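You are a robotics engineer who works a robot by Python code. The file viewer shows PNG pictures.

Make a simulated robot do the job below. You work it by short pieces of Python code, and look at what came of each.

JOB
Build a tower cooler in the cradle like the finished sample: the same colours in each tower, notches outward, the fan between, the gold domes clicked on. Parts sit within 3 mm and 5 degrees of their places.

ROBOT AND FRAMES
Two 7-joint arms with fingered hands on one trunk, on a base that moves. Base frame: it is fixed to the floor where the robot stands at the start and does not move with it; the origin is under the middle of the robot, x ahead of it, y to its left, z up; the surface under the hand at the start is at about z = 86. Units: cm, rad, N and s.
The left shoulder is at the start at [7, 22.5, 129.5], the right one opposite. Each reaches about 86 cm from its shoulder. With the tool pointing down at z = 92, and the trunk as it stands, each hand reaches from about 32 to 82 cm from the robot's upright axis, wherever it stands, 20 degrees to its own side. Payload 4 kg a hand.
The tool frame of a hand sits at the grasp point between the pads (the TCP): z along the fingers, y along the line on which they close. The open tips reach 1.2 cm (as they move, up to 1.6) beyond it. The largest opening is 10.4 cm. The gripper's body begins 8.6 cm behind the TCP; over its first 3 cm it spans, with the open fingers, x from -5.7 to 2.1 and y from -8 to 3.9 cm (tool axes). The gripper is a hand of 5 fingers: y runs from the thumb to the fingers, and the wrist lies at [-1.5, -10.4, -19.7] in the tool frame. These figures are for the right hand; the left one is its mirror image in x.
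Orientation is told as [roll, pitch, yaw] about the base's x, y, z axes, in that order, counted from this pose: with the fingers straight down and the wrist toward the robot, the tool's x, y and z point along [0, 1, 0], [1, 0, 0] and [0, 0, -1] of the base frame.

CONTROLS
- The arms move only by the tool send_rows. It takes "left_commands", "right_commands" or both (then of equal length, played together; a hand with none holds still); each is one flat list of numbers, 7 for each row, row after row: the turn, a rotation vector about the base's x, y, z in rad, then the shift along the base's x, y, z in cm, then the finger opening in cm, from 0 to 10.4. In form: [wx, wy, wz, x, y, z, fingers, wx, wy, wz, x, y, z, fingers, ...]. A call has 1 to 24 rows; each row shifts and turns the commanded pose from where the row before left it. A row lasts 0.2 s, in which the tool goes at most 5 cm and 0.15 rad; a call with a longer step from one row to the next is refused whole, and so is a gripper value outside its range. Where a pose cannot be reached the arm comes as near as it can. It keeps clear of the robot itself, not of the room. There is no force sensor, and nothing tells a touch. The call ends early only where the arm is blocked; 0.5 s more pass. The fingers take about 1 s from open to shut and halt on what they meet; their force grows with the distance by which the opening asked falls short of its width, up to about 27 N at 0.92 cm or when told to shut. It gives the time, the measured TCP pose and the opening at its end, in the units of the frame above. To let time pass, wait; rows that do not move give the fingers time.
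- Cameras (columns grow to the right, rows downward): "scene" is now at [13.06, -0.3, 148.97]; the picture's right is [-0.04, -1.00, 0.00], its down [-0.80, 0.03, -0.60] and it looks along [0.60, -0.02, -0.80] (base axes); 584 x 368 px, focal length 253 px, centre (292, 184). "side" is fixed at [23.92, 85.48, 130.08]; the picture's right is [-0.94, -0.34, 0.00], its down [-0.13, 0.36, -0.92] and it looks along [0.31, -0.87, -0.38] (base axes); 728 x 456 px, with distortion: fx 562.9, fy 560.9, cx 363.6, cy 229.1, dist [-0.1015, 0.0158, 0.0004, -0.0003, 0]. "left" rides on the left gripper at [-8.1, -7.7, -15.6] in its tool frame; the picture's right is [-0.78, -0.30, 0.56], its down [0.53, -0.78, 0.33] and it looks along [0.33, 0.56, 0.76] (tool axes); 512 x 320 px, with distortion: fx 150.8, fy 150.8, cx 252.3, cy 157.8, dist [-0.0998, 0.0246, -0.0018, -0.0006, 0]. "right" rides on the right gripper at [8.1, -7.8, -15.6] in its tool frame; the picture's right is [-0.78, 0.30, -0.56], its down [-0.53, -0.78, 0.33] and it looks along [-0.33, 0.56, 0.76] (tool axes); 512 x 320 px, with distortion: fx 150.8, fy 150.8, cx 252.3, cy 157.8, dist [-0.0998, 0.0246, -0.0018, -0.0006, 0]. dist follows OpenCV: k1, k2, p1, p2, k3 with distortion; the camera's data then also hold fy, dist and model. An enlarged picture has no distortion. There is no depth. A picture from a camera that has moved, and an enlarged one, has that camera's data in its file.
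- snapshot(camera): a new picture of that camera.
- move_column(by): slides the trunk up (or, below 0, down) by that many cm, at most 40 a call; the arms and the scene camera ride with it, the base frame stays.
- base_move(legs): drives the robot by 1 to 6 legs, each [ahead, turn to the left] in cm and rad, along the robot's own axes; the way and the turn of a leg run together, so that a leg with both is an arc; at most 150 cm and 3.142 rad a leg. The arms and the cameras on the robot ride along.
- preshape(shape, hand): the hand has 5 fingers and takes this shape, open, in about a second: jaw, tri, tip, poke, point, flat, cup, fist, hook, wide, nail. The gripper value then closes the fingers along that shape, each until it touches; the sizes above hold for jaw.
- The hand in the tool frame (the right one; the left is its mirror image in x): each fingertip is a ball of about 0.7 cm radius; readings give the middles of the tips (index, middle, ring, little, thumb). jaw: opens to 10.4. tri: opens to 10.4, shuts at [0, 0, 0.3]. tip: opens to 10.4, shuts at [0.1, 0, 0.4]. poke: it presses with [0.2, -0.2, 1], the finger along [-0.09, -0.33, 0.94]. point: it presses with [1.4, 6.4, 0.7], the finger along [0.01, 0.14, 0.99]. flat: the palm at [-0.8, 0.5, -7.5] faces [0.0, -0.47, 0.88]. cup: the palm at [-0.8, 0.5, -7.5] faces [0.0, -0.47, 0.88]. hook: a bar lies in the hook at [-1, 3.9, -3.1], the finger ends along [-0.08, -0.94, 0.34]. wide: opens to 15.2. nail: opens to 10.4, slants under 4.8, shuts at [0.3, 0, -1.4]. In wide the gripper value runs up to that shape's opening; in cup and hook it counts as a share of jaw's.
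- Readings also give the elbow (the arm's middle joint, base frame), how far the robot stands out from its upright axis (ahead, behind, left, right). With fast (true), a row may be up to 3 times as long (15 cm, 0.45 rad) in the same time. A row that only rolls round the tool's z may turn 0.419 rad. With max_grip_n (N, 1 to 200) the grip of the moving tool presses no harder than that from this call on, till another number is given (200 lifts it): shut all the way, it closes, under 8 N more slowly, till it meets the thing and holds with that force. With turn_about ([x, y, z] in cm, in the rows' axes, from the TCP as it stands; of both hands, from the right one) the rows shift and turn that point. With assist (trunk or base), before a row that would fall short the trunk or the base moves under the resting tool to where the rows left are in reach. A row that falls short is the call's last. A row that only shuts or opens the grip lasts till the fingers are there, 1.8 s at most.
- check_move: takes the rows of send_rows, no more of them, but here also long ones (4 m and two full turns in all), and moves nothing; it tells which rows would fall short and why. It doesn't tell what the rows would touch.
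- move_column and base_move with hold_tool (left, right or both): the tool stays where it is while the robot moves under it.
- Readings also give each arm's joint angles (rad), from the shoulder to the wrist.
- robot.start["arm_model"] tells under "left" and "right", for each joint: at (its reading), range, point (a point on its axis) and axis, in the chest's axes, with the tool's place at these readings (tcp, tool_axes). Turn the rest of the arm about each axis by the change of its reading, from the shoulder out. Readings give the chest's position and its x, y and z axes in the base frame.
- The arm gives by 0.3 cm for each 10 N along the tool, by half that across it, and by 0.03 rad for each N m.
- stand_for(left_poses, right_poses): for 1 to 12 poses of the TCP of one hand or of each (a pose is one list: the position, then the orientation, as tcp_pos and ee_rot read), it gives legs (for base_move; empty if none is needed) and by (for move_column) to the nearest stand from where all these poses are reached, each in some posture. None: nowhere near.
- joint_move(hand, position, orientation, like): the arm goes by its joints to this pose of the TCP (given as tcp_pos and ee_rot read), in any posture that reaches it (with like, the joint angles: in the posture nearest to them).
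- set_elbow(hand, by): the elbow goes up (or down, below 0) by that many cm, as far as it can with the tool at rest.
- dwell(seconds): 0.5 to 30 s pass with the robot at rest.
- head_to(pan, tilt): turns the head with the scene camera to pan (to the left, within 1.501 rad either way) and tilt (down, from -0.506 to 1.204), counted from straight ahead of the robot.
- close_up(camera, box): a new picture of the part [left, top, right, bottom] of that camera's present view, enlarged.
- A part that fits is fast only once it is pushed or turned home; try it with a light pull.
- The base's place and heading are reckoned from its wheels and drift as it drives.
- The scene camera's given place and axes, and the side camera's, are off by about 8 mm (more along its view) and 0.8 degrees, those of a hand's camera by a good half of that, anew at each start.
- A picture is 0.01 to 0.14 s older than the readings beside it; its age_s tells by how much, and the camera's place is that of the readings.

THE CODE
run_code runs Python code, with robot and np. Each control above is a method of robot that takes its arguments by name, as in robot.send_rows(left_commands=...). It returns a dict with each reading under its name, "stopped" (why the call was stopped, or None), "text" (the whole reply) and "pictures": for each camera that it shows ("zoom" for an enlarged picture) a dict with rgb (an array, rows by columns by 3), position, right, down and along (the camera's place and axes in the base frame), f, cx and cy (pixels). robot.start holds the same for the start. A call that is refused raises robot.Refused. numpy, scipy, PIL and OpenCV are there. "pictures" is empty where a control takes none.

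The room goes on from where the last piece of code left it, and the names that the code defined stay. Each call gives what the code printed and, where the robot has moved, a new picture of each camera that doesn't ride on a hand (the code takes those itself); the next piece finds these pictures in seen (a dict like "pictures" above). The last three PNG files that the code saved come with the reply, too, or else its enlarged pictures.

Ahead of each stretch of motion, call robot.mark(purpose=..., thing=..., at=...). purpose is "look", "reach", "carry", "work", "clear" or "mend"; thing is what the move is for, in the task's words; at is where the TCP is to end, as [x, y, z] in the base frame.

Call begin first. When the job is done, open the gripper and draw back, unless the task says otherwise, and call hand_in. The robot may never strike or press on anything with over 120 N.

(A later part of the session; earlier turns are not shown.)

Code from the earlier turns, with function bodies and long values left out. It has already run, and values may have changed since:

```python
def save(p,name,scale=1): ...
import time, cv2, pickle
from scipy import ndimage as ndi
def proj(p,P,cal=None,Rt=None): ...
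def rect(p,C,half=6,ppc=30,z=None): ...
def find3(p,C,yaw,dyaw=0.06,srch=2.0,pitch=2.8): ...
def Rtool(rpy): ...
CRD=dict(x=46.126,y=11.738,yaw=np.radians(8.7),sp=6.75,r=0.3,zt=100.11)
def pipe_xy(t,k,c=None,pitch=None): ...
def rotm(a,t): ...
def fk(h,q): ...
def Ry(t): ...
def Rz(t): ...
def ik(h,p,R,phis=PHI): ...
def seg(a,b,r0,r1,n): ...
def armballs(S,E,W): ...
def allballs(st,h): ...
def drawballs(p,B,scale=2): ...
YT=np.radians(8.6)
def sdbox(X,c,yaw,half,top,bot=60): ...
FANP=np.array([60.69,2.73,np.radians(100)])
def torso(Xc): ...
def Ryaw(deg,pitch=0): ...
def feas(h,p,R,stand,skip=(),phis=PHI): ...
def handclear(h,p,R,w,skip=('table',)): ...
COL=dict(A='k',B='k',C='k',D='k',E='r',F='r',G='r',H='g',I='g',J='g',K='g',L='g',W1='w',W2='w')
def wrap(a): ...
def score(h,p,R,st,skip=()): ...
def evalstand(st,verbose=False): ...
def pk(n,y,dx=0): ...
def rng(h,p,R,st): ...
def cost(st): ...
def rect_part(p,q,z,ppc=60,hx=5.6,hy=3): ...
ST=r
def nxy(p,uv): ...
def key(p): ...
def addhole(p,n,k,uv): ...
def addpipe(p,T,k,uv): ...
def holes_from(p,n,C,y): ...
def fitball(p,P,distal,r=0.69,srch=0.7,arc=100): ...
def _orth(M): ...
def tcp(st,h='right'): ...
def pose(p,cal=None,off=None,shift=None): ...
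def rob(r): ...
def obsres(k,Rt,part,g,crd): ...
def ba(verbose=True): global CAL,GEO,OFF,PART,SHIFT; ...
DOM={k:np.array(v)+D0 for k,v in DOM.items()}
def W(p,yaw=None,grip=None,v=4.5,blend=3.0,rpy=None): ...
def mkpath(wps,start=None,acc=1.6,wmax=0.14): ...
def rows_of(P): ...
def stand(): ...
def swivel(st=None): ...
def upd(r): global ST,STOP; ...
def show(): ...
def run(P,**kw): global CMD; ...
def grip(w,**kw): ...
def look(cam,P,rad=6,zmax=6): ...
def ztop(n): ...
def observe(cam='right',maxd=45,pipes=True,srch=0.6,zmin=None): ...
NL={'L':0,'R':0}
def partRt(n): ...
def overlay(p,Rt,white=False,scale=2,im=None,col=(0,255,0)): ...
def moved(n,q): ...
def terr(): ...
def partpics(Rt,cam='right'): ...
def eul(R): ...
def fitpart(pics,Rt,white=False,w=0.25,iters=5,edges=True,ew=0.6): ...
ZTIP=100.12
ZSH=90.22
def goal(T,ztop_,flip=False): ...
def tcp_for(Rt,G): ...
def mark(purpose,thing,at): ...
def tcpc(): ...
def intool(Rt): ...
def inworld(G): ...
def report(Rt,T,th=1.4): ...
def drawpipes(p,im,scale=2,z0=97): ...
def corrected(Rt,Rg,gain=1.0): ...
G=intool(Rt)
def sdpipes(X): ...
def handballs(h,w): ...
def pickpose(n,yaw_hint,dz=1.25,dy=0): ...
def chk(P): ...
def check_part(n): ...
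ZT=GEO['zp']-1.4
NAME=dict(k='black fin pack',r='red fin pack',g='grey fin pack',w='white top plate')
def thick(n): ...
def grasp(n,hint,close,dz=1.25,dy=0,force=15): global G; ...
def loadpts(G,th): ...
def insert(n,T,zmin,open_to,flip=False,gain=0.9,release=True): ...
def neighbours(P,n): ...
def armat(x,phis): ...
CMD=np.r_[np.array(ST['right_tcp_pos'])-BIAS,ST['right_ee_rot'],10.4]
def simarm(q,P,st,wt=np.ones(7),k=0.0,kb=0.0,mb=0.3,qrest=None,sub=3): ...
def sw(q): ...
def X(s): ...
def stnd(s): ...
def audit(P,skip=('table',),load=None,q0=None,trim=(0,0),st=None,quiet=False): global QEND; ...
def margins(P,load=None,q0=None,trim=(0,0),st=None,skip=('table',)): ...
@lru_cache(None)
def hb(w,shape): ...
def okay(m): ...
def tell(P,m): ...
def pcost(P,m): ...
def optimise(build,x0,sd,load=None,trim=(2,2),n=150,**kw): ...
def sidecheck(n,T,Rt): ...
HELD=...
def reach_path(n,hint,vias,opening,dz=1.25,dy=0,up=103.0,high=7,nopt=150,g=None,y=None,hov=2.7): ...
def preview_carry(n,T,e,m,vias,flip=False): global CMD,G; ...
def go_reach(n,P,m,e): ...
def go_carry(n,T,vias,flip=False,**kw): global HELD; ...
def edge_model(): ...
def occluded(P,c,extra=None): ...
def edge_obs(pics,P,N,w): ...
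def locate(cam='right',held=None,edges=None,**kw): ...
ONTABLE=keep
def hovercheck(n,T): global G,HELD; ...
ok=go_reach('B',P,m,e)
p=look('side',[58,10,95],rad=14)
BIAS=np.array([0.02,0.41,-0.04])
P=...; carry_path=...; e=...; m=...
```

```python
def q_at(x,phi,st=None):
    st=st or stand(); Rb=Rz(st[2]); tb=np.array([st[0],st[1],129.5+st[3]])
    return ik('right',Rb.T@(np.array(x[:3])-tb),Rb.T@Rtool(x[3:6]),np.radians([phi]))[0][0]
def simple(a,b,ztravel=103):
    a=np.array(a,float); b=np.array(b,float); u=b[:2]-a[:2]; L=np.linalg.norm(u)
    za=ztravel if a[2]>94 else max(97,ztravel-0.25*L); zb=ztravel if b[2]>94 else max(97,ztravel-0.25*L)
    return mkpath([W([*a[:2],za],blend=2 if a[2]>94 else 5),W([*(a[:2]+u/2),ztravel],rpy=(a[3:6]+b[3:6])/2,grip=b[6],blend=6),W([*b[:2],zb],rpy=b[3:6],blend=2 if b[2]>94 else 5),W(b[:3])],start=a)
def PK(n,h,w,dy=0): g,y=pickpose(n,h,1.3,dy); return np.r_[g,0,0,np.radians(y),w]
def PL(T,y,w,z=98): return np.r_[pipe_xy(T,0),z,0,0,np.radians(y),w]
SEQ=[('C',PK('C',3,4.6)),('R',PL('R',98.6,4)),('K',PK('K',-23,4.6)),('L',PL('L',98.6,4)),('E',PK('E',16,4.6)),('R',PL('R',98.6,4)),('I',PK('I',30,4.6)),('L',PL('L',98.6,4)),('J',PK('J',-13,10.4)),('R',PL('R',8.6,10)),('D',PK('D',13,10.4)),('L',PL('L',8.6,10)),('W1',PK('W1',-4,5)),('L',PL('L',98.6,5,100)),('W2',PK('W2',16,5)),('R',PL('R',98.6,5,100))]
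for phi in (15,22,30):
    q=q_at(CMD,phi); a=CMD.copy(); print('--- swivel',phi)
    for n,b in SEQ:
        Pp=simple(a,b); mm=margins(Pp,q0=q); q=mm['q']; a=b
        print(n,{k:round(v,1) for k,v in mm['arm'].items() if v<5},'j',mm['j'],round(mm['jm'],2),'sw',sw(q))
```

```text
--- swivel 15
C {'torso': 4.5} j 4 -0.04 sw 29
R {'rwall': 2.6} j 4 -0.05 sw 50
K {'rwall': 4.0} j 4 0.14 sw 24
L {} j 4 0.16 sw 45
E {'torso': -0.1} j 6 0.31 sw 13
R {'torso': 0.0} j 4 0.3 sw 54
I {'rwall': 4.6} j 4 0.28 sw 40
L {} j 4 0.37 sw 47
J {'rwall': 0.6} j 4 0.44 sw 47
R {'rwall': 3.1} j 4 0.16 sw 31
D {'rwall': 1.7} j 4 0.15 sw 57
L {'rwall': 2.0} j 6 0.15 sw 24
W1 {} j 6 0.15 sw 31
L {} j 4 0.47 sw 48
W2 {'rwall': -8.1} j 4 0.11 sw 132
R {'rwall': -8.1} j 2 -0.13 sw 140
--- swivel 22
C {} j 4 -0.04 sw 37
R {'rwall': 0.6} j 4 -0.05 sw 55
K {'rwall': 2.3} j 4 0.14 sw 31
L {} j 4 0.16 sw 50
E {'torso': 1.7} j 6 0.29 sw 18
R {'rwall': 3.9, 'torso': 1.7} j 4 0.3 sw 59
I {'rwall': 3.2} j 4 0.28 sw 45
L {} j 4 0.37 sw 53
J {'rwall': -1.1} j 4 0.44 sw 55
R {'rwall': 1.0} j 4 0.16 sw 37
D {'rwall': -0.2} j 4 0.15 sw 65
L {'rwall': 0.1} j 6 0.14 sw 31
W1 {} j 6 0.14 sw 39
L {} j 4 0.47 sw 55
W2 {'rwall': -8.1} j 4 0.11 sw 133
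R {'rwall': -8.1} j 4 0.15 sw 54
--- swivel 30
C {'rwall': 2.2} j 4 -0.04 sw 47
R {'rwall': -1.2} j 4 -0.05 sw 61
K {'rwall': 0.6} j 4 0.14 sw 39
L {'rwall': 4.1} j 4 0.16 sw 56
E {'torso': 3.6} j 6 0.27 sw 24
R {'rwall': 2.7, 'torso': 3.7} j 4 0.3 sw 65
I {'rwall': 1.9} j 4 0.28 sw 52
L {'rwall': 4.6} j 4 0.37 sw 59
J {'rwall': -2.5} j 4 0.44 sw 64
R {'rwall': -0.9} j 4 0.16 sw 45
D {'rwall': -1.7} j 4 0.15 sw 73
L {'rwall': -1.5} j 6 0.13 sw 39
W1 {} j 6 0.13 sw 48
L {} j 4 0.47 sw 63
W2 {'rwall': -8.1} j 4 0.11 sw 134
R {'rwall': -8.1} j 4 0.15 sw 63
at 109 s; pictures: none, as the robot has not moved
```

```python
def DP(n,y): return np.r_[DOM[n],87.2,0,0,np.radians(y),3]
def DL(T,k,y): return np.r_[pipe_xy(T,k),100.4,0,0,np.radians(y),3]
SEQ2=SEQ+[('fan',np.r_[FANP[:2],93.6,0,0,np.radians(100),10.4]),('F',np.r_[CRD['x'],CRD['y'],98,0,0,YT,10.4])]
for n,y,T,k in (('d2',40,'L',-1),('d3',40,'L',0),('d1',15,'L',1),('d6',20,'R',1),('d4',20,'R',0),('d5',0,'R',-1)): SEQ2+=[(n,DP(n,y)),(T,DL(T,k,65))]
s0=stand(); q0=np.array(ST['right_joint angles'])
def runseq(st,seq,phi=None,verbose=False):
    a=CMD.copy(); a[2]=103; q=simarm(q0,np.linspace(CMD,a,4),s0)[-1]
    if phi is not None: q=q_at(a,phi,s0)
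    p,R,_,_=fk('right',q); a=np.r_[Rz(st[2])@p+[st[0],st[1],129.5+st[3]],0,0,a[5]+st[2]-s0[2],10.4]; cost=0; out=[]
    for n,b in seq:
        zt=108.5 if n=='F' else 103
        Pp=simple(a,b,zt); Pp=Pp[np.unique(np.r_[0:len(Pp):2,len(Pp)-1])]; mm=margins(Pp,q0=q,st=st); q=mm['q']; a=b
        c=sum(min(30,max(0,(5 if k=='rwall' else 3)-v)**2) for k,v in mm['arm'].items())+min(30,2000*max(0,0.1-mm['jm'])**2); cost+=c
        out.append('%s:%s,w%.0f,j%d %.2f,s%s'%(n,{k:round(v,1) for k,v in mm['arm'].items() if v<3 and k!='rwall'} or '',mm['arm']['rwall'],mm['j'],mm['jm'],sw(q)))
    if verbose: print(' | '.join(out))
    return cost
t0=time.time(); res=[]
for bx in (4,7,10):
    for by in (17,21,25):
        for th in (-10,0,9):
            for dz in (4,7):
                res.append((round(runseq((bx,by,np.radians(th),dz),SEQ2),1),(bx,by,th,dz)))
res.sort(); print(time.time()-t0,res[:14])
for c,b in res[:3]: print(b); runseq((b[0],b[1],np.radians(b[2]),b[3]),SEQ2,verbose=True)
```

```text
68.56496930122375 [(282.7, (10, 21, 0, 4)), (343.8, (4, 21, 9, 4)), (406.5, (7, 17, 9, 4)), (431.0, (10, 17, 0, 7)), (490.4, (10, 17, 0, 4)), (539.4, (7, 21, 0, 4)), (554.7, (10, 21, -10, 4)), (631.5, (7, 21, 9, 4)), (661.3, (10, 21, 9, 7)), (664.1, (10, 25, 0, 4)), (686.3, (7, 17, 0, 7)), (714.0, (10, 21, 9, 4)), (761.9, (10, 21, 0, 7)), (776.3, (7, 17, -10, 4))]
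(10, 21, 0, 4)
C:,w3,j4 -0.09,s87 | R:,w2,j4 -0.07,s71 | K:,w4,j4 0.11,s63 | L:,w5,j4 0.11,s67 | E:,w10,j4 0.19,s38 | R:,w6,j4 0.16,s78 | I:,w6,j4 0.10,s61 | L:,w8,j4 0.39,s73 | J:,w3,j4 0.39,s77 | R:,w3,j4 0.03,s68 | D:,w3,j4 0.03,s88 | L:,w4,j4 0.09,s60 | W1:,w13,j4 0.09,s67 | L:,w8,j4 0.39,s78 | W2:,w1,j4 0.20,s131 | R:,w1,j4 0.27,s84 | fan:,w5,j4 0.44,s82 | F:,w4,j4 -0.02,s74 | d2:,w10,j4 0.05,s79 | L:,w7,j4 0.11,s85 | d3:,w7,j4 0.14,s82 | L:,w7,j4 0.22,s86 | d1:,w8,j4 0.22,s75 | L:,w8,j4 0.29,s86 | d6:,w5,j4 -0.65,s179 | R:,w4,j4 0.11,s90 | d4:,w4,j4 0.31,s93 | R:,w3,j4 0.21,s91 | d5:,w1,j3 -0.14,s132 | R:,w1,j4 0.08,s82
(4, 21, 9, 4)
C:,w4,j4 -0.06,s97 | R:,w3,j4 0.00,s71 | K:,w5,j4 0.19,s65 | L:,w6,j4 0.19,s67 | E:,w12,j4 0.24,s39 | R:,w7,j4 0.22,s77 | I:,w7,j4 -0.45,s179 | L:,w9,j4 0.29,s80 | J:,w5,j4 -0.00,s76 | R:,w5,j4 0.09,s84 | D:,w4,j4 0.09,s102 | L:,w5,j4 0.14,s76 | W1:,w13,j4 0.14,s82 | L:,w9,j4 0.47,s89 | W2:,w2,j3 -0.11,s130 | R:,w3,j4 0.37,s69 | fan:,w9,j4 0.53,s63 | F:,w8,j4 0.04,s59 | d2:,w13,j4 0.10,s57 | L:,w9,j4 0.18,s72 | d3:,w9,j4 0.21,s59 | L:,w10,j4 0.29,s70 | d1:,w10,j4 0.29,s51 | L:,w11,j4 0.37,s68 | d6:,w6,j4 -0.24,s96 | R:,w15,j4 -2.06,s179 | d4:,w23,j4 -2.06,s179 | R:,w23,j4 -2.16,s179 | d5:,w3,j4 -2.23,s179 | R:,w3,j4 -2.29,s179
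(7, 17, 9, 4)
C:,w1,j4 -0.08,s86 | R:,w-1,j4 -0.09,s73 | K:,w1,j4 0.10,s64 | L:,w3,j4 0.10,s68 | E:,w9,j6 0.20,s40 | R:,w4,j4 0.19,s79 | I:,w4,j4 0.26,s65 | L:,w6,j4 0.44,s73 | J:,w1,j4 0.40,s80 | R:,w1,j4 0.04,s67 | D:,w1,j4 0.04,s91 | L:,w1,j4 0.13,s59 | W1:,w12,j4 0.13,s67 | L:,w6,j4 0.39,s78 | W2:,w-2,j3 0.03,s132 | R:,w-2,j4 0.21,s66 | fan:,w6,j4 0.42,s63 | F:,w5,j4 0.01,s54 | d2:,w13,j4 0.08,s57 | L:,w7,j4 0.13,s68 | d3:,w8,j4 0.15,s60 | L:,w8,j4 0.23,s67 | d1:,w8,j4 0.23,s52 | L:,w9,j4 0.30,s66 | d6:,w5,j4 0.06,s60 | R:,w3,j4 0.30,s78 | d4:,w3,j4 0.30,s77 | R:,w2,j4 0.20,s79 | d5:,w-2,j3 0.01,s131 | R:,w-2,j4 0.04,s72
at 109 s; pictures: none, as the robot has not moved
```

```python
def trial(seq,q,a,st):
    out=[]
    for n,b in seq:
        Pp=simple(a,b,108.5 if n=='F' else 103); mm=margins(Pp,q0=q,st=st); q=mm['q']; a=b
        out.append('%s:%s w%.1f j%d %.2f s%s'%(n,{k:round(v,1) for k,v in mm['arm'].items() if v<3 and k!='rwall'} or '',mm['arm']['rwall'],mm['j'],mm['jm'],sw(q)))
    print(' | '.join(out)); return q,a
D_=dict(SEQ2)
SA=[('I',D_['I']),('L',PL('L',98.6,4))]
for phi in (45,35,25): trial(SA,q_at(CMD,phi),CMD,s0)
SB=[('C',D_['C']),('R',PL('R',98.6,4)),('K',D_['K']),('L',PL('L',98.6,4)),('E',D_['E']),('R',PL('R',98.6,4)),('J',D_['J']),('R',PL('R',8.6,10)),('D',D_['D']),('L',PL('L',8.6,10)),('W1',D_['W1']),('L',PL('L',98.6,5,100)),('W2',D_['W2']),('R',PL('R',98.6,5,100))]
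for dz in (11,14):
    for phi in (25,35,45):
        st=(*s0[:3],dz); a=PL('L',98.6,4,103); print(dz,phi); trial(SB,q_at(a,phi,st),a,st)
```

```text
I: w4.6 j4 0.16 s52 | L: w4.6 j4 0.37 s59
I: w7.2 j4 0.16 s43 | L: w6.6 j4 0.37 s50
I: w10.3 j4 0.16 s34 | L: w9.1 j4 0.37 s42
11 25
C: w14.3 j4 0.09 s-1 | R: w10.0 j4 0.06 s35 | K:{'torso': -0.2} w10.7 j4 0.22 s-5 | L:{'torso': -0.1} w14.5 j4 0.24 s28 | E:{'torso': -6.7} w15.8 j2 0.21 s-8 | R:{'torso': -5.7} w8.4 j2 0.25 s43 | J: w4.1 j4 0.49 s30 | R: w7.7 j4 0.23 s11 | D: w7.7 j4 0.23 s40 | L:{'torso': -0.0} w7.8 j4 0.31 s5 | W1:{'torso': -0.0} w22.8 j6 0.35 s16 | L: w12.6 j2 0.44 s38 | W2: w-1.3 j4 0.20 s75 | R: w-3.3 j4 0.23 s49
11 35
C: w9.5 j4 0.09 s12 | R: w5.5 j4 0.06 s45 | K: w6.6 j4 0.22 s8 | L: w10.4 j4 0.24 s38 | E:{'torso': -4.1} w12.7 j2 0.29 s-1 | R:{'torso': -4.0} w6.9 j2 0.30 s48 | J: w1.9 j4 0.49 s37 | R: w6.9 j4 0.23 s18 | D: w5.2 j4 0.23 s48 | L:{'torso': 2.0} w5.5 j4 0.31 s12 | W1:{'torso': 2.1} w20.8 j6 0.31 s22 | L: w10.9 j2 0.49 s44 | W2: w-5.2 j4 0.20 s89 | R: w-6.7 j4 0.23 s54
11 45
C: w5.1 j4 0.09 s27 | R: w1.7 j4 0.06 s55 | K: w3.1 j4 0.22 s22 | L: w6.8 j4 0.24 s48 | E:{'torso': -1.3} w10.1 j2 0.37 s9 | R:{'torso': -1.1} w4.4 j4 0.37 s58 | J: w-1.4 j4 0.49 s51 | R: w2.6 j4 0.23 s31 | D: w1.3 j4 0.23 s62 | L: w1.6 j6 0.29 s25 | W1: w17.5 j6 0.27 s34 | L: w8.1 j4 0.53 s55 | W2: w-8.1 j4 0.20 s123 | R: w-8.1 j4 0.23 s57
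14 25
C:{'torso': 1.3} w14.5 j4 0.17 s-6 | R:{'torso': 1.4} w10.1 j4 0.14 s35 | K:{'torso': -2.5} w10.6 j4 0.29 s-11 | L:{'torso': -2.4} w14.6 j4 0.30 s28 | E:{'torso': -7.5} w15.8 j2 0.19 s-11 | R:{'torso': -5.9} w7.6 j2 0.24 s47 | J: w3.2 j4 0.36 s32 | R: w7.7 j4 0.30 s11 | D: w7.0 j4 0.30 s45 | L:{'torso': -0.3} w7.3 j4 0.38 s4 | W1:{'torso': -0.3} w22.4 j2 0.42 s17 | L: w11.6 j2 0.43 s42 | W2: w-3.1 j4 0.26 s84 | R: w-4.8 j4 0.30 s52
14 35
C: w9.9 j4 0.17 s7 | R: w5.8 j4 0.14 s45 | K:{'torso': 2.9} w6.7 j4 0.29 s2 | L:{'torso': 2.9} w10.6 j4 0.30 s38 | E:{'torso': -5.4} w12.7 j2 0.27 s-6 | R:{'torso': -5.0} w6.6 j2 0.28 s50 | J: w1.8 j4 0.36 s37 | R: w7.2 j4 0.30 s16 | D: w5.4 j4 0.30 s50 | L:{'torso': 1.2} w5.7 j4 0.38 s9 | W1:{'torso': 1.2} w20.9 j6 0.42 s21 | L: w10.4 j2 0.46 s46 | W2: w-5.2 j4 0.26 s92 | R: w-6.4 j4 0.30 s56
14 45
C: w5.8 j4 0.17 s22 | R: w2.2 j4 0.14 s55 | K: w3.5 j4 0.29 s16 | L: w7.2 j4 0.30 s48 | E:{'torso': -2.6} w10.2 j2 0.34 s4 | R:{'torso': -2.5} w4.7 j2 0.35 s59 | J: w-0.8 j4 0.36 s49 | R: w3.7 j4 0.30 s28 | D: w2.3 j4 0.30 s62 | L: w2.5 j4 0.38 s20 | W1: w18.1 j6 0.38 s32 | L: w8.3 j2 0.53 s55 | W2: w-7.8 j4 0.26 s111 | R: w-7.9 j4 0.30 s63
at 109 s; pictures: none, as the robot has not moved
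```

```python
def pipe_edges(p,zs,towers='LR',w=0.14,Rt=None,dbg=None):
    im=p['rgb'].astype(np.float32); R,t=Rt if Rt is not None else pose(p); out=[]
    def copper(c): s=c[...,0]+8; return (c[...,1]/s>0.40)&(c[...,1]/s<0.72)&(c[...,2]/s<0.42)&(c[...,1]-c[...,2]>0.13*s)
    for T in towers:
        for k in (-1,0,1):
            xy=pipe_xy(T,k); d=xy-t[:2]; d/=np.linalg.norm(d); nrm=np.array([-d[1],d[0],0])
            for z in zs:
                if z<ZSH+1.4*NL[T]+0.5: continue
                s=np.linspace(-0.3-w-0.1,0.3+w+0.1,109); zz=np.linspace(-.15,.15,5)
                P=np.array([*xy,z])+s[None,:,None]*nrm+zz[:,None,None]*np.array([0,0,1.])
                if (((P-t)@R)[...,2]<1).any(): continue
                uv=proj(p,P,Rt=(R,t))
                if uv.min()<2 or uv[...,0].max()>im.shape[1]-3 or uv[...,1].max()>im.shape[0]-3: continue
                col=np.stack([ndi.map_coordinates(im[...,j],[uv[...,1],uv[...,0]],order=1).mean(0) for j in range(3)],-1)
                if not copper(np.median(col[40:69],0)) or copper(col[:5].mean(0)) or copper(col[-5:].mean(0)): continue
                g=np.linalg.norm(ndi.gaussian_filter1d(col,2.5,axis=0,order=1,mode='nearest'),axis=1)
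                a=np.where(np.abs(s+0.3)<w)[0]; b=np.where(np.abs(s-0.3)<w)[0]; ia=a[g[a].argmax()]; ib=b[g[b].argmax()]
                if ia in(a[0],a[-1]) or ib in(b[0],b[-1]): continue
                rad=(s[ib]-s[ia])/2
                if abs(rad-0.295)>0.035: continue
                out.append((T,k,z,proj(p,np.array([*xy,z])+nrm*(s[ia]+s[ib])/2,Rt=(R,t)),rad))
    return out
locate(); locate(); print(CRD)
P,m,e=reach_path('I',30,[([62,5,102],0.4)],4.8,dz=1.4,dy=-0.4)
ok=go_reach('I',P,m,e); print(ok,ST['right_fingertips'])
```

```text
right [('C', 3, [-0.08, 0.04]), ('E', 3, [-0.04, 0.04]), ('W1', 3, [-0.04, -0.04]), ('L', 20), ('R', 22)]
edges fitting: plate 89 of 132 stacks 180 of 336
offset [-1.97  0.44  1.73  0.08  0.02  0.   -0.01 -0.02  1.29] true-cmd [ 0.06  0.44 -0.03] sd [0.006 0.01  0.008]
right [('C', 3, [-0.08, 0.04]), ('E', 3, [-0.04, 0.04]), ('W1', 3, [-0.04, -0.04]), ('L', 19), ('R', 23)]
edges fitting: plate 92 of 131 stacks 152 of 333
offset [-1.82  0.52  1.81  0.09  0.01  0.    0.   -0.    0.69] true-cmd [ 0.06  0.44 -0.03] sd [0.006 0.01  0.007]
{'x': np.float64(46.530037687837805), 'y': np.float64(11.986772913800714), 'yaw': np.float64(0.15671990889967), 'sp': 6.8, 'r': 0.3, 'zt': 100.11}
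OK rows 15 hand {'fan': 2.5, 'pipes': 1.9} arm {'rwall': 5.1} joint 4 0.14 swivel end 56
vias [61.27, 4.03, 100.13, 0.27]
nearest loose thing (0.71, 'rail')
[[47.2, 8.1, 96.3, 0.2], [47.2, 8.1, 100.1, 0.2], [51.5, 6.8, 102.1, 0.2], [59.6, 4.5, 100.4, 0.2], [67.5, 1.7, 98.5, 0.3], [75.3, -1.1, 96.4, 0.4], [82.3, -3.7, 93.7, 0.5], [82.5, -3.8, 90.2, 0.5]]
t 119.8 stop 42 tcp [82.39 -3.51 90.02] err [-0.16  0.25 -0.16] [6. 1. 5.] w 4.76 elbow [45.32, -17.55, 118.36] swivel 57 q [0.902, 0.403, -0.869, 0.691, 1.094, -0.707, -0.323] chest z 136.46 stopped: None
right [('I', 3, [-0.25, -0.08]), ('W1', 3, [-0.21, -0.21])]
offset [ 0.13  0.21 -3.95  0.15  0.11  0.14  0.    0.    0.  ] true-cmd [-0.01  0.36 -0.02] sd [0.013 0.008 0.018]
I off [ 0.098 -0.013 -0.156] [ 0.04 -1.55 -0.32] 78 175
False [[0.84, 3.08, 0.43], [-0.87, 3.01, 0.37], [-2.51, -0.71, -5.52], [-3.69, -0.86, -6.05], [0.02, -3.24, 0.26]]
at 120 s; pictures: scene, side, a.png
```

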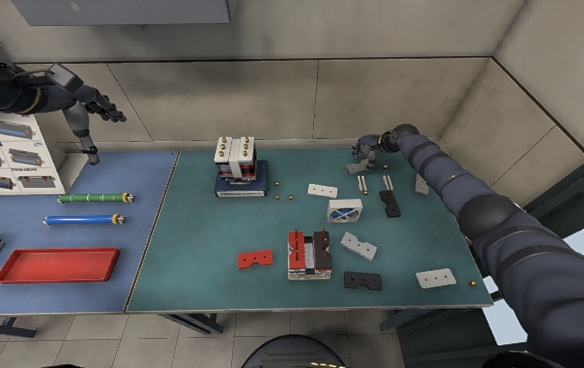

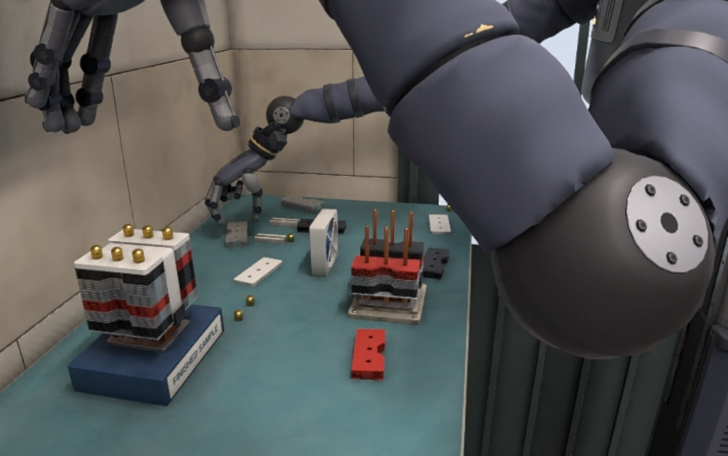

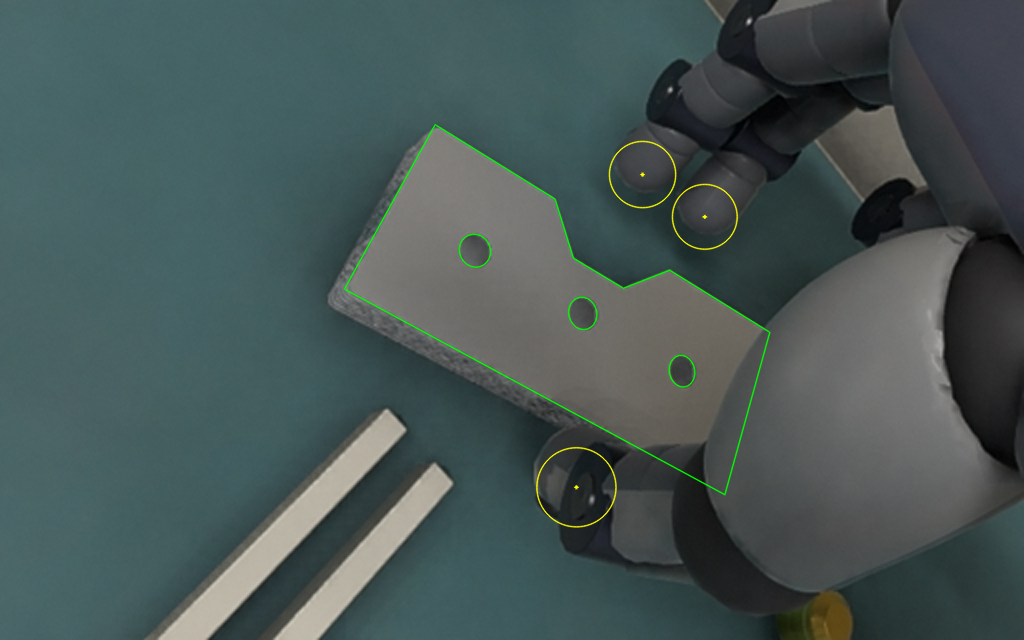

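```python
print(check_part('I') is not None)
p=look('right',partRt('I')[1],rad=8)
armat(CMD,[30,35,40,45,57])
p0=look('right',[77,-3.5,86.5],rad=5); im=np.ascontiguousarray(rect(p0,[79,-3.5,ZT+0.85],half=6,ppc=60)); 
g,y=pickpose('I',30,1.4,-0.4); Tp=g+BIAS+np.array(ST['right_fingertips'])[[0,1,4]]@Ryaw(y).T
for q in Tp: cv2.circle(im,(int((-3.5-q[1])*60+360),int((79-q[0])*60+360)),42,(255,255,0),1)
save(im,'b.png')
```

```text
right [('I', 3, [-0.25, -0.08]), ('W1', 3, [-0.21, -0.21])]
offset [ 0.16  0.22 -4.07  0.15  0.11  0.14  0.    0.    0.  ] true-cmd [-0.01  0.36 -0.02] sd [0.013 0.008 0.018]
I off [ 0.089 -0.013 -0.139] [ 0.13 -1.43 -0.25] 76 175
True
30 [ 0.8   0.28 -0.39  0.7   0.74 -0.84 -0.45] [ 44.  -14.7 115.7] wall 24.1
35 [ 0.82  0.31 -0.47  0.7   0.8  -0.82 -0.42] [ 44.2 -15.4 116. ] wall 23.4
40 [ 0.83  0.33 -0.56  0.7   0.87 -0.8  -0.4 ] [ 44.4 -16.  116.5] wall 22.8
45 [ 0.85  0.36 -0.65  0.7   0.93 -0.77 -0.37] [ 44.6 -16.6 117. ] wall 22.2
57 [ 0.9   0.41 -0.87  0.7   1.08 -0.71 -0.31] [ 45.3 -17.8 118.3] wall 20.9
at 120 s; pictures: a.png, b.png
```

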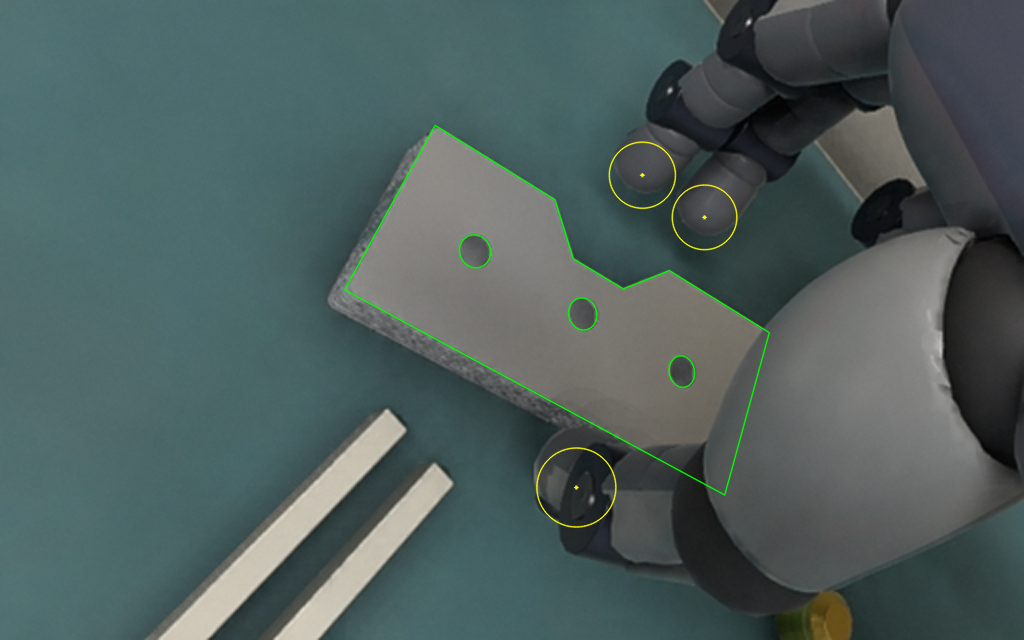

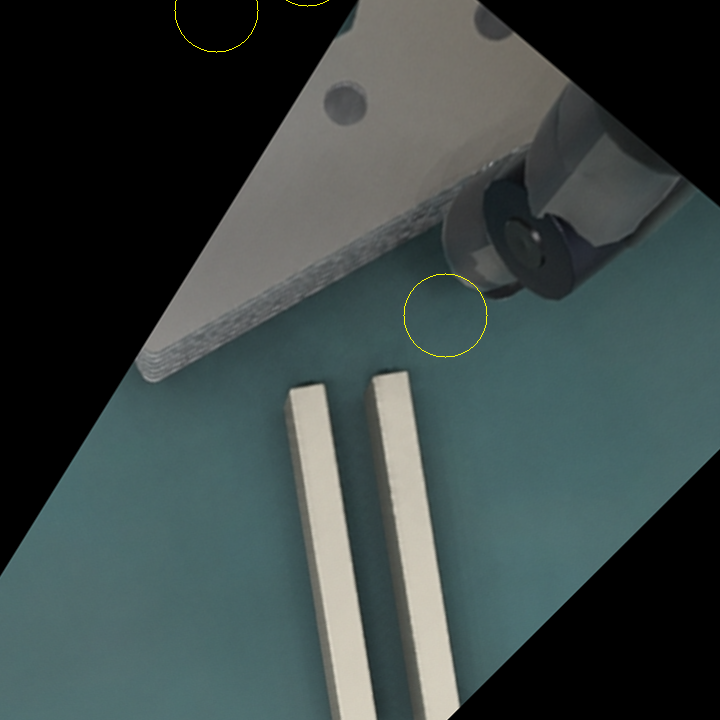

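```python
g,y=pickpose('I',30,1.28,-0.2); mark('reach','grey fin pack',g)
r=robot.set_elbow(hand='right',by=-2.0); upd(r); show(); time.sleep(0.6)
if check_part('I') is None: print('fit a little off')
R,t=tcpc()
if np.linalg.norm(t-CMD[:3]-BIAS)<0.5 and grasp('I',30,2.3,dz=1.28,dy=-0.2):
    P,ok=carry_path('I','L',[([75,0,97],0.15),([56,11,103],0.8)]); print(P[:,[0,1,2,5]].round(1).tolist())
```

```text
t 120.7 stop 43 tcp [82.38 -3.34 90.19] err [-0.17  0.42  0.01] [6. 1. 5.] w 4.76 elbow [44.71, -16.28, 116.87] swivel 43 q [0.843, 0.344, -0.613, 0.696, 0.909, -0.784, -0.386] chest z 136.4 stopped: None
right [('I', 3, [-0.17, -0.04]), ('W1', 3, [-0.12, -0.04])]
offset [-0.85 -0.65  1.42  0.14  0.05  0.03  0.    0.    0.  ] true-cmd [-0.02  0.47  0.05] sd [0.012 0.008 0.018]
I off [ 0.036 -0.022 -0.013] [-0.44 -0.08 -0.13] 114 190
t 121.8 stop 44 tcp [82.73 -3.28 87.25] err [-0.02  0.42 -0.05] [6. 1. 5.] w 4.76 elbow [45.45, -14.07, 117.17] swivel 40 q [0.878, 0.274, -0.59, 0.496, 0.972, -0.695, -0.534] chest z 136.41 stopped: None
t 122.9 stop 45 tcp [82.72 -3.31 87.22] err [-0.03  0.39 -0.08] [6. 1. 5.] w 3.13 elbow [45.45, -14.07, 117.17] swivel 41 q [0.878, 0.276, -0.592, 0.497, 0.97, -0.695, -0.534] chest z 136.41 stopped: None
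tips [[0.8, 2.09, 0.25], [-0.92, 2.19, 0.31], [-2.49, -0.74, -6.07], [-3.58, -0.72, -6.53], [-0.01, -2.0, 0.21]]
held [-0.37  0.11  0.58] [10.09 -3.41  3.59] 28 81 in tool [ 0.32 -0.02 -0.79]
at 123 s; pictures: scene, side, a.png
```

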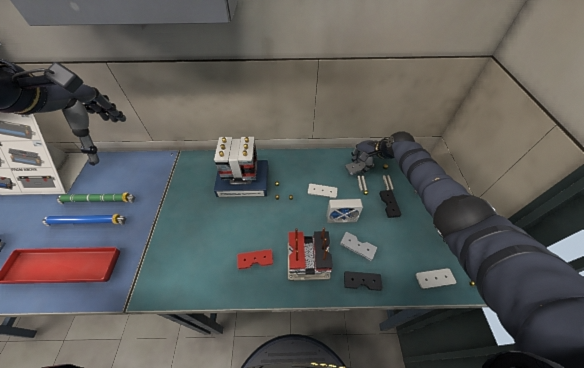

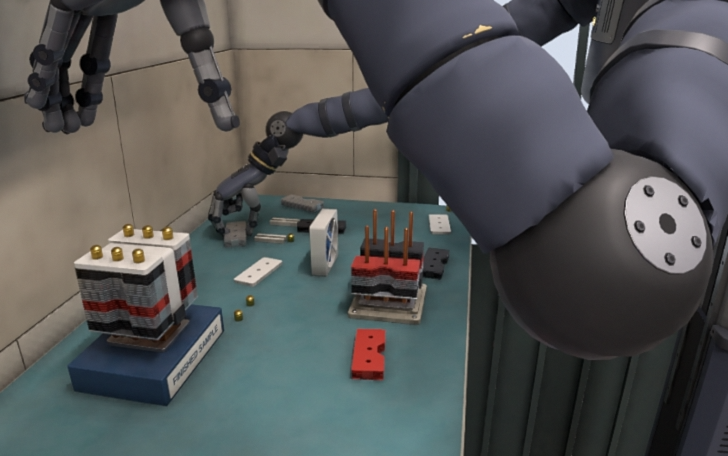

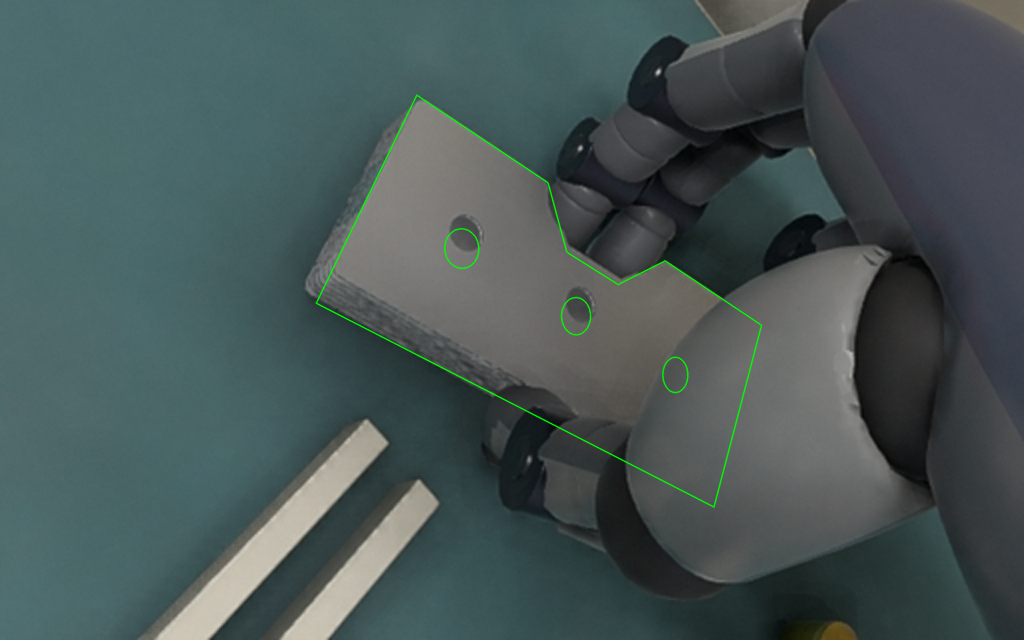

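```python
def fit_robust(Rt,white=False,srch=0.8):
    pics=partpics(Rt); best=None; yaw=np.arctan2(Rt[0][1,0],Rt[0][0,0])
    C,y,s=find3(look('right',Rt[1],rad=5),Rt[1],yaw,dyaw=0.09,srch=srch)
    for R0,w in (((Rz(y-yaw)@Rt[0],C),0.15),((Rz(y-yaw)@Rt[0],C),0.3),(Rt,0.25)):
        F,info=fitpart(pics,R0,white=white,w=w,iters=6); sc=2*info['holes']+info['edge']
        if best is None or sc>best[0]: best=(sc,F,info)
    return best[1],best[2]
Rt,info=fit_robust(partRt('I')); G=intool(Rt)
print('held',(Rt[1]-partRt('I')[1]).round(2),eul(Rt[0]@partRt('I')[0].T),info,'in tool',G[1].round(2))
p=look('right',Rt[1],rad=7); save(overlay(p,Rt),'a.png')
p=look('side',Rt[1],rad=5); save(overlay(p,Rt),'b.png')
```

```text
held [0.23 0.13 0.02] [0.29 0.24 0.03] {'holes': 66, 'edge': 127, 'sd': [0.004, 0.003, 0.002, 0.018, 0.005, 0.027], 'bias': [-0.018, -0.019]} in tool [ 0.04  0.51 -0.23]
at 123 s; pictures: a.png, b.png
```

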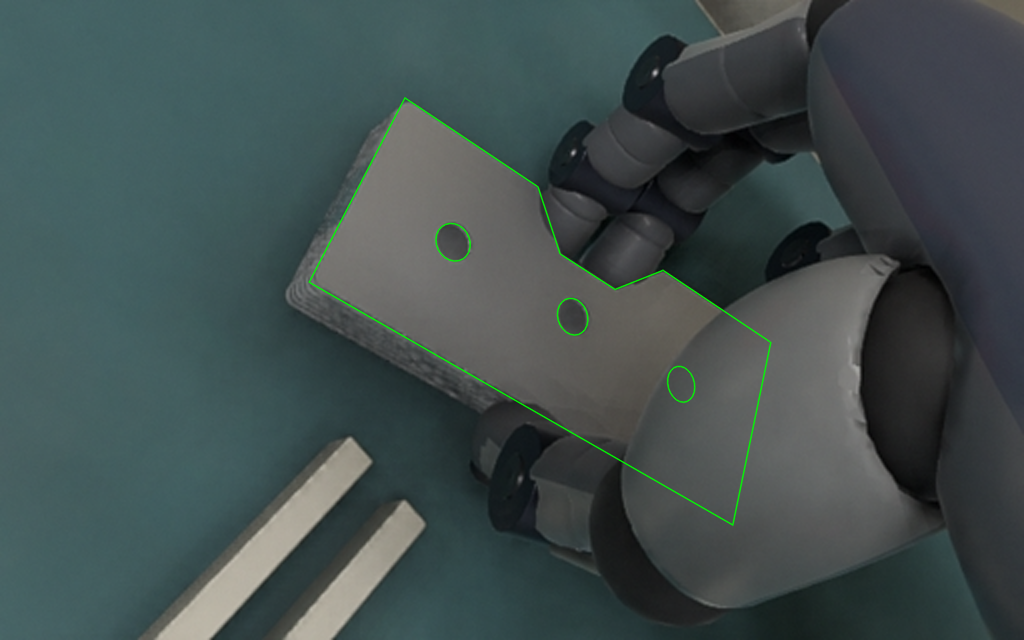

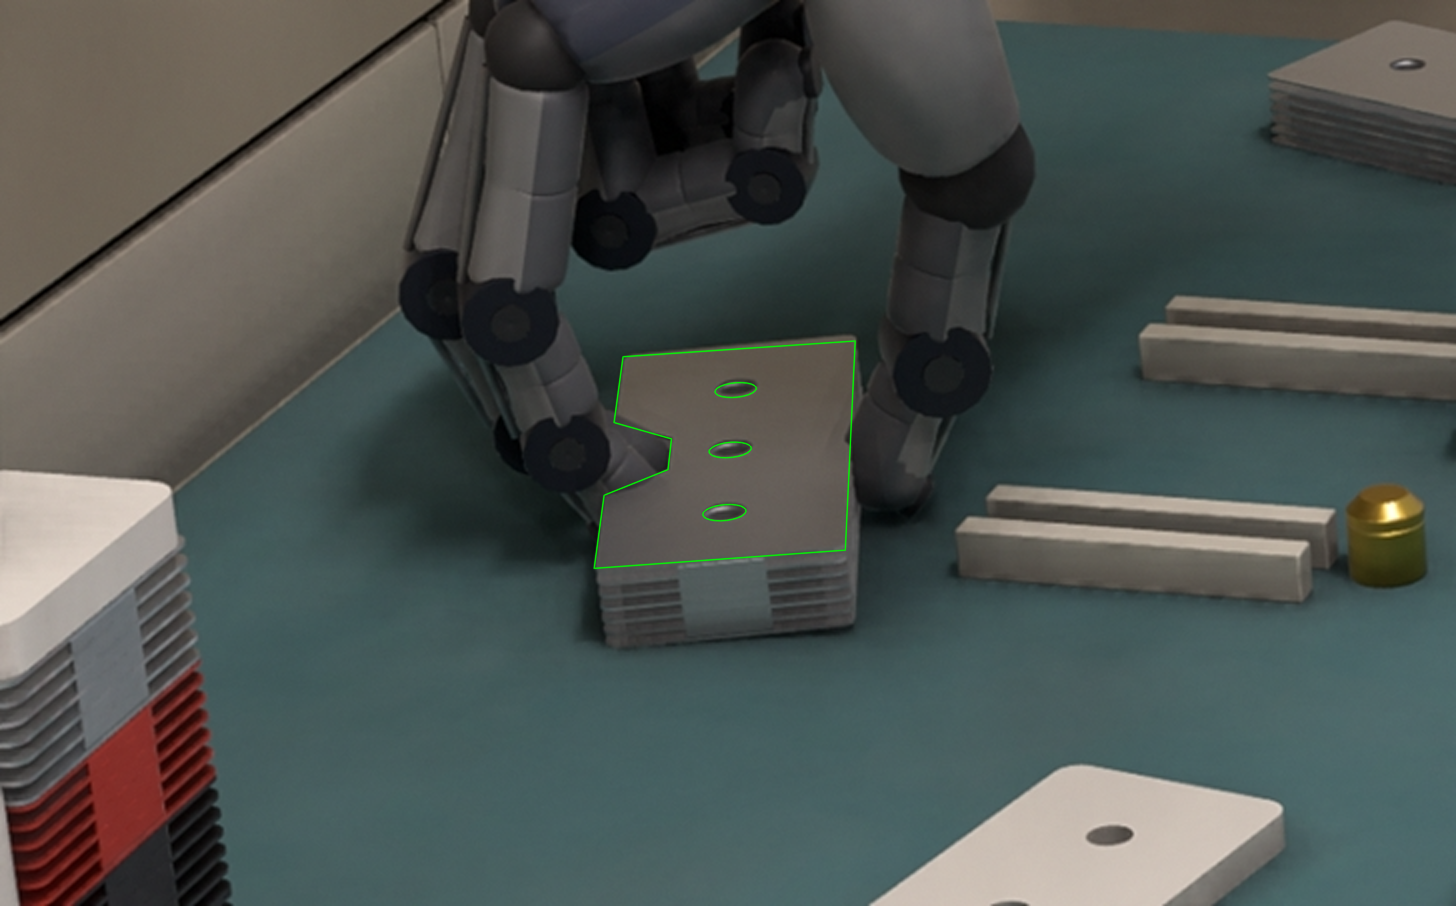

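```python
def grasp(n,hint,close,dz=1.25,dy=0,force=15):
    global G
    g,y=pickpose(n,hint,dz,dy); R,t=tcpc(); e=t-CMD[:3]; g=g+BIAS-(0.6*e+0.4*BIAS)
    P=mkpath([W(g+[0,0,1.6],y,v=2,blend=0.6),W(g,v=1.2)]); mark('reach',NAME[COL[n]],g); run(P)
    grip(close,max_grip_n=force); ONTABLE.discard(n); time.sleep(0.6)
    Rt,info=fit_robust(partRt(n),n[0]=='W'); G=intool(Rt)
    print('held',(Rt[1]-partRt(n)[1]).round(2),eul(Rt[0]@partRt(n)[0].T),info['holes'],info['edge'],'in tool',G[1].round(2))
    p=look('right',Rt[1],rad=7); save(overlay(p,Rt,n[0]=='W'),'a.png')
    return info['holes']+info['edge']>130 and info['holes']>40
def hovercheck(n,T):
    global G,HELD
    time.sleep(1.0); locate(held=inworld(G))
    Rt,info=fit_robust(inworld(G),n[0]=='W',0.5); G2=intool(Rt)
    print('in hand moved',(G2[1]-G[1]).round(2),eul(G2[0]@G[0].T),info); G=G2; HELD=Rt; report(Rt,T,thick(n))
    p=look('right',Rt[1]-[0,0,2],rad=8); save(drawpipes(p,overlay(p,Rt,n[0]=='W')),'a.png')
    p=look('side',Rt[1]-[0,0,1],rad=7); save(drawpipes(p,overlay(p,Rt,n[0]=='W')),'b.png')
    return info['holes']+info['edge']>130 and info['holes']>40
print(go_carry('I','L',[([75,0,97],0.15),([56,11,103],0.8)]))
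```

```text
OK rows 14 hand {'fan': 2.5, 'pipes': 1.8} arm {} joint 4 0.39 swivel end 50
vias [74.21, 1.63, 96.28, 0.13, 55.24, 11.49, 103.02, 0.72]
end [ 46.1   14.44 101.83  -0.    -0.     1.73   2.3 ]
t 126.0 stop 46 tcp [ 46.06  14.77 101.9 ] err [-0.04  0.33  0.07] [3. 4. 6.] w 2.97 elbow [37.78, -22.8, 112.77] swivel 49 q [0.572, 0.536, -0.888, 2.032, 1.136, -1.333, -0.499] chest z 136.41 stopped: None
right [('W1', 3, [-0.25, -0.08]), ('L', 0), ('R', 34)]
edges fitting: plate 175 of 187 stacks 239 of 348
offset [-0.02 -1.71 -1.28  0.12  0.11  0.07  0.03 -0.01 -0.05] true-cmd [0.08 0.44 0.14] sd [0.014 0.02  0.028]
in hand moved [-0.06 -0.05 -0.06] [ 1.26 -0.08 -0.96] {'holes': 106, 'edge': 134, 'sd': [0.003, 0.003, 0.002, 0.01, 0.014, 0.024], 'bias': [0.005, -0.005]}
hole bottoms - pipe tips [[0.109, -0.08, 0.742], [0.099, -0.02, 0.741], [0.089, 0.041, 0.741]] tilt deg 1.05
side: pipes -0.021 55 holes [-0.033 -0.04 ]
True
at 126 s; pictures: scene, side, a.png, b.png
```

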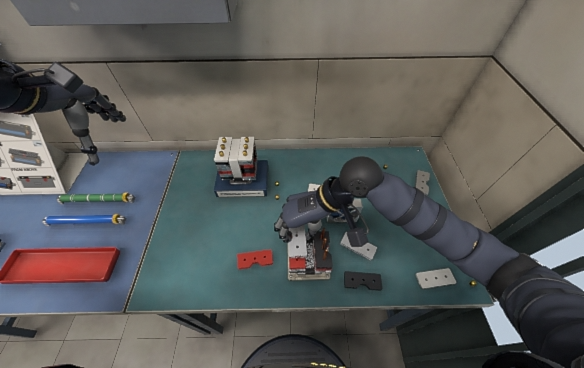

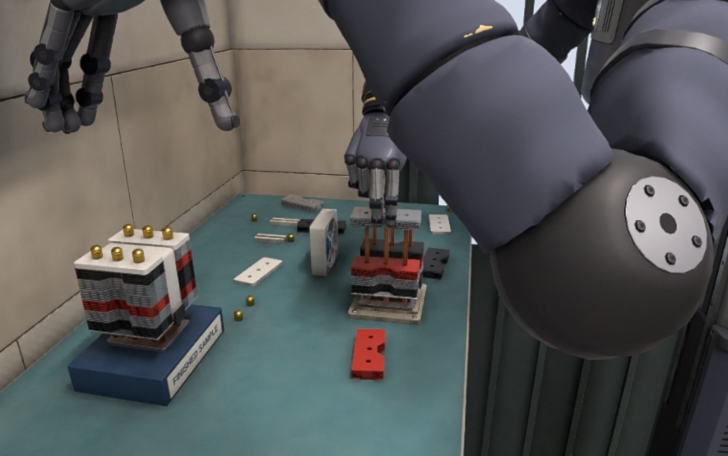

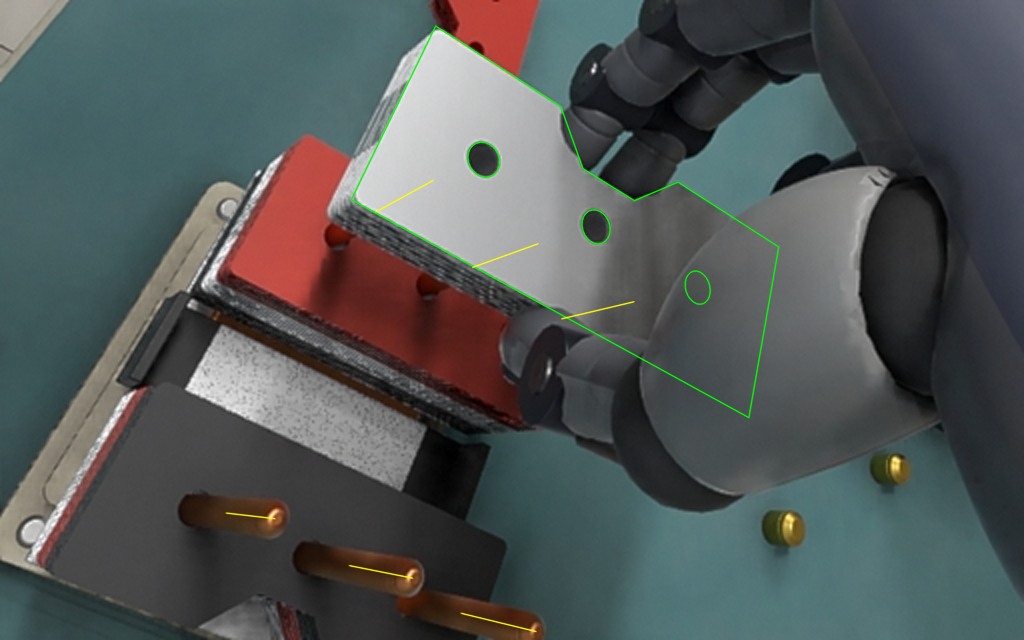

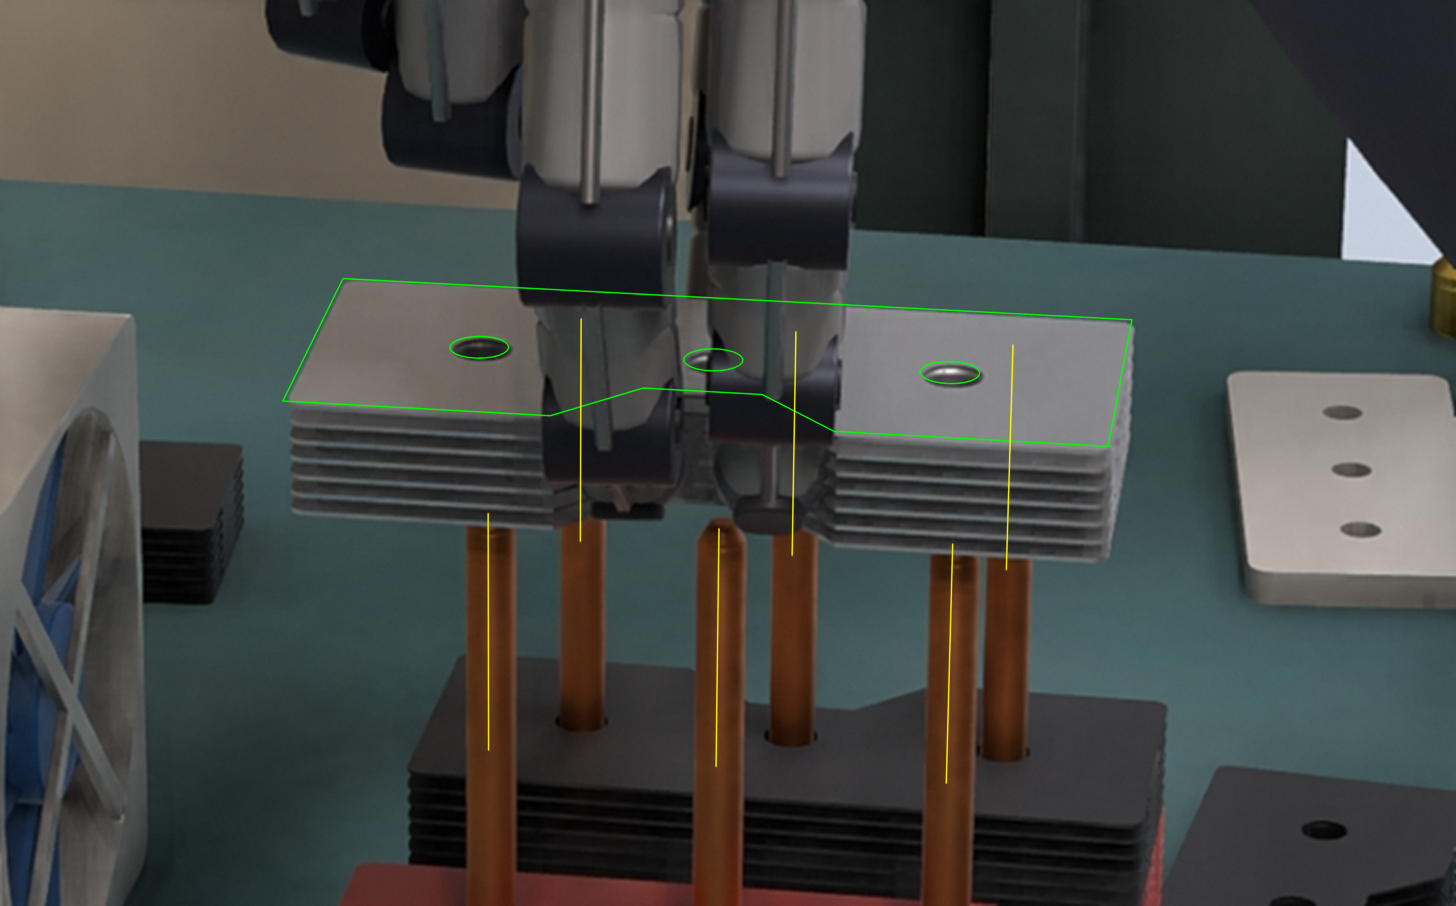

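```python
def joint(n,T):
    global HELD,G
    pp=partpics(HELD); ps=look('side',HELD[1],rad=6)
    F,info=fitpart(pp+[ps],HELD,white=n[0]=='W',w=0.15,iters=5); print('joint',(F[1]-HELD[1]).round(3),eul(F[0]@HELD[0].T),info); report(F,T,thick(n)); return F,ps
F,ps=joint('I','L')
save(overlay(ps,F),'b.png'); save(overlay(look('right',F[1],rad=5),F),'a.png')
```

```text
joint [ 0.012  0.022 -0.029] [-0.23 -0.11 -0.04] {'holes': 152, 'edge': 206, 'sd': [0.001, 0.0, 0.001, 0.001, 0.001, 0.001], 'bias': [0.005, -0.001]}
hole bottoms - pipe tips [[0.114, -0.064, 0.71], [0.104, -0.006, 0.712], [0.095, 0.052, 0.715]] tilt deg 1.3
at 126 s; pictures: b.png, a.png
```

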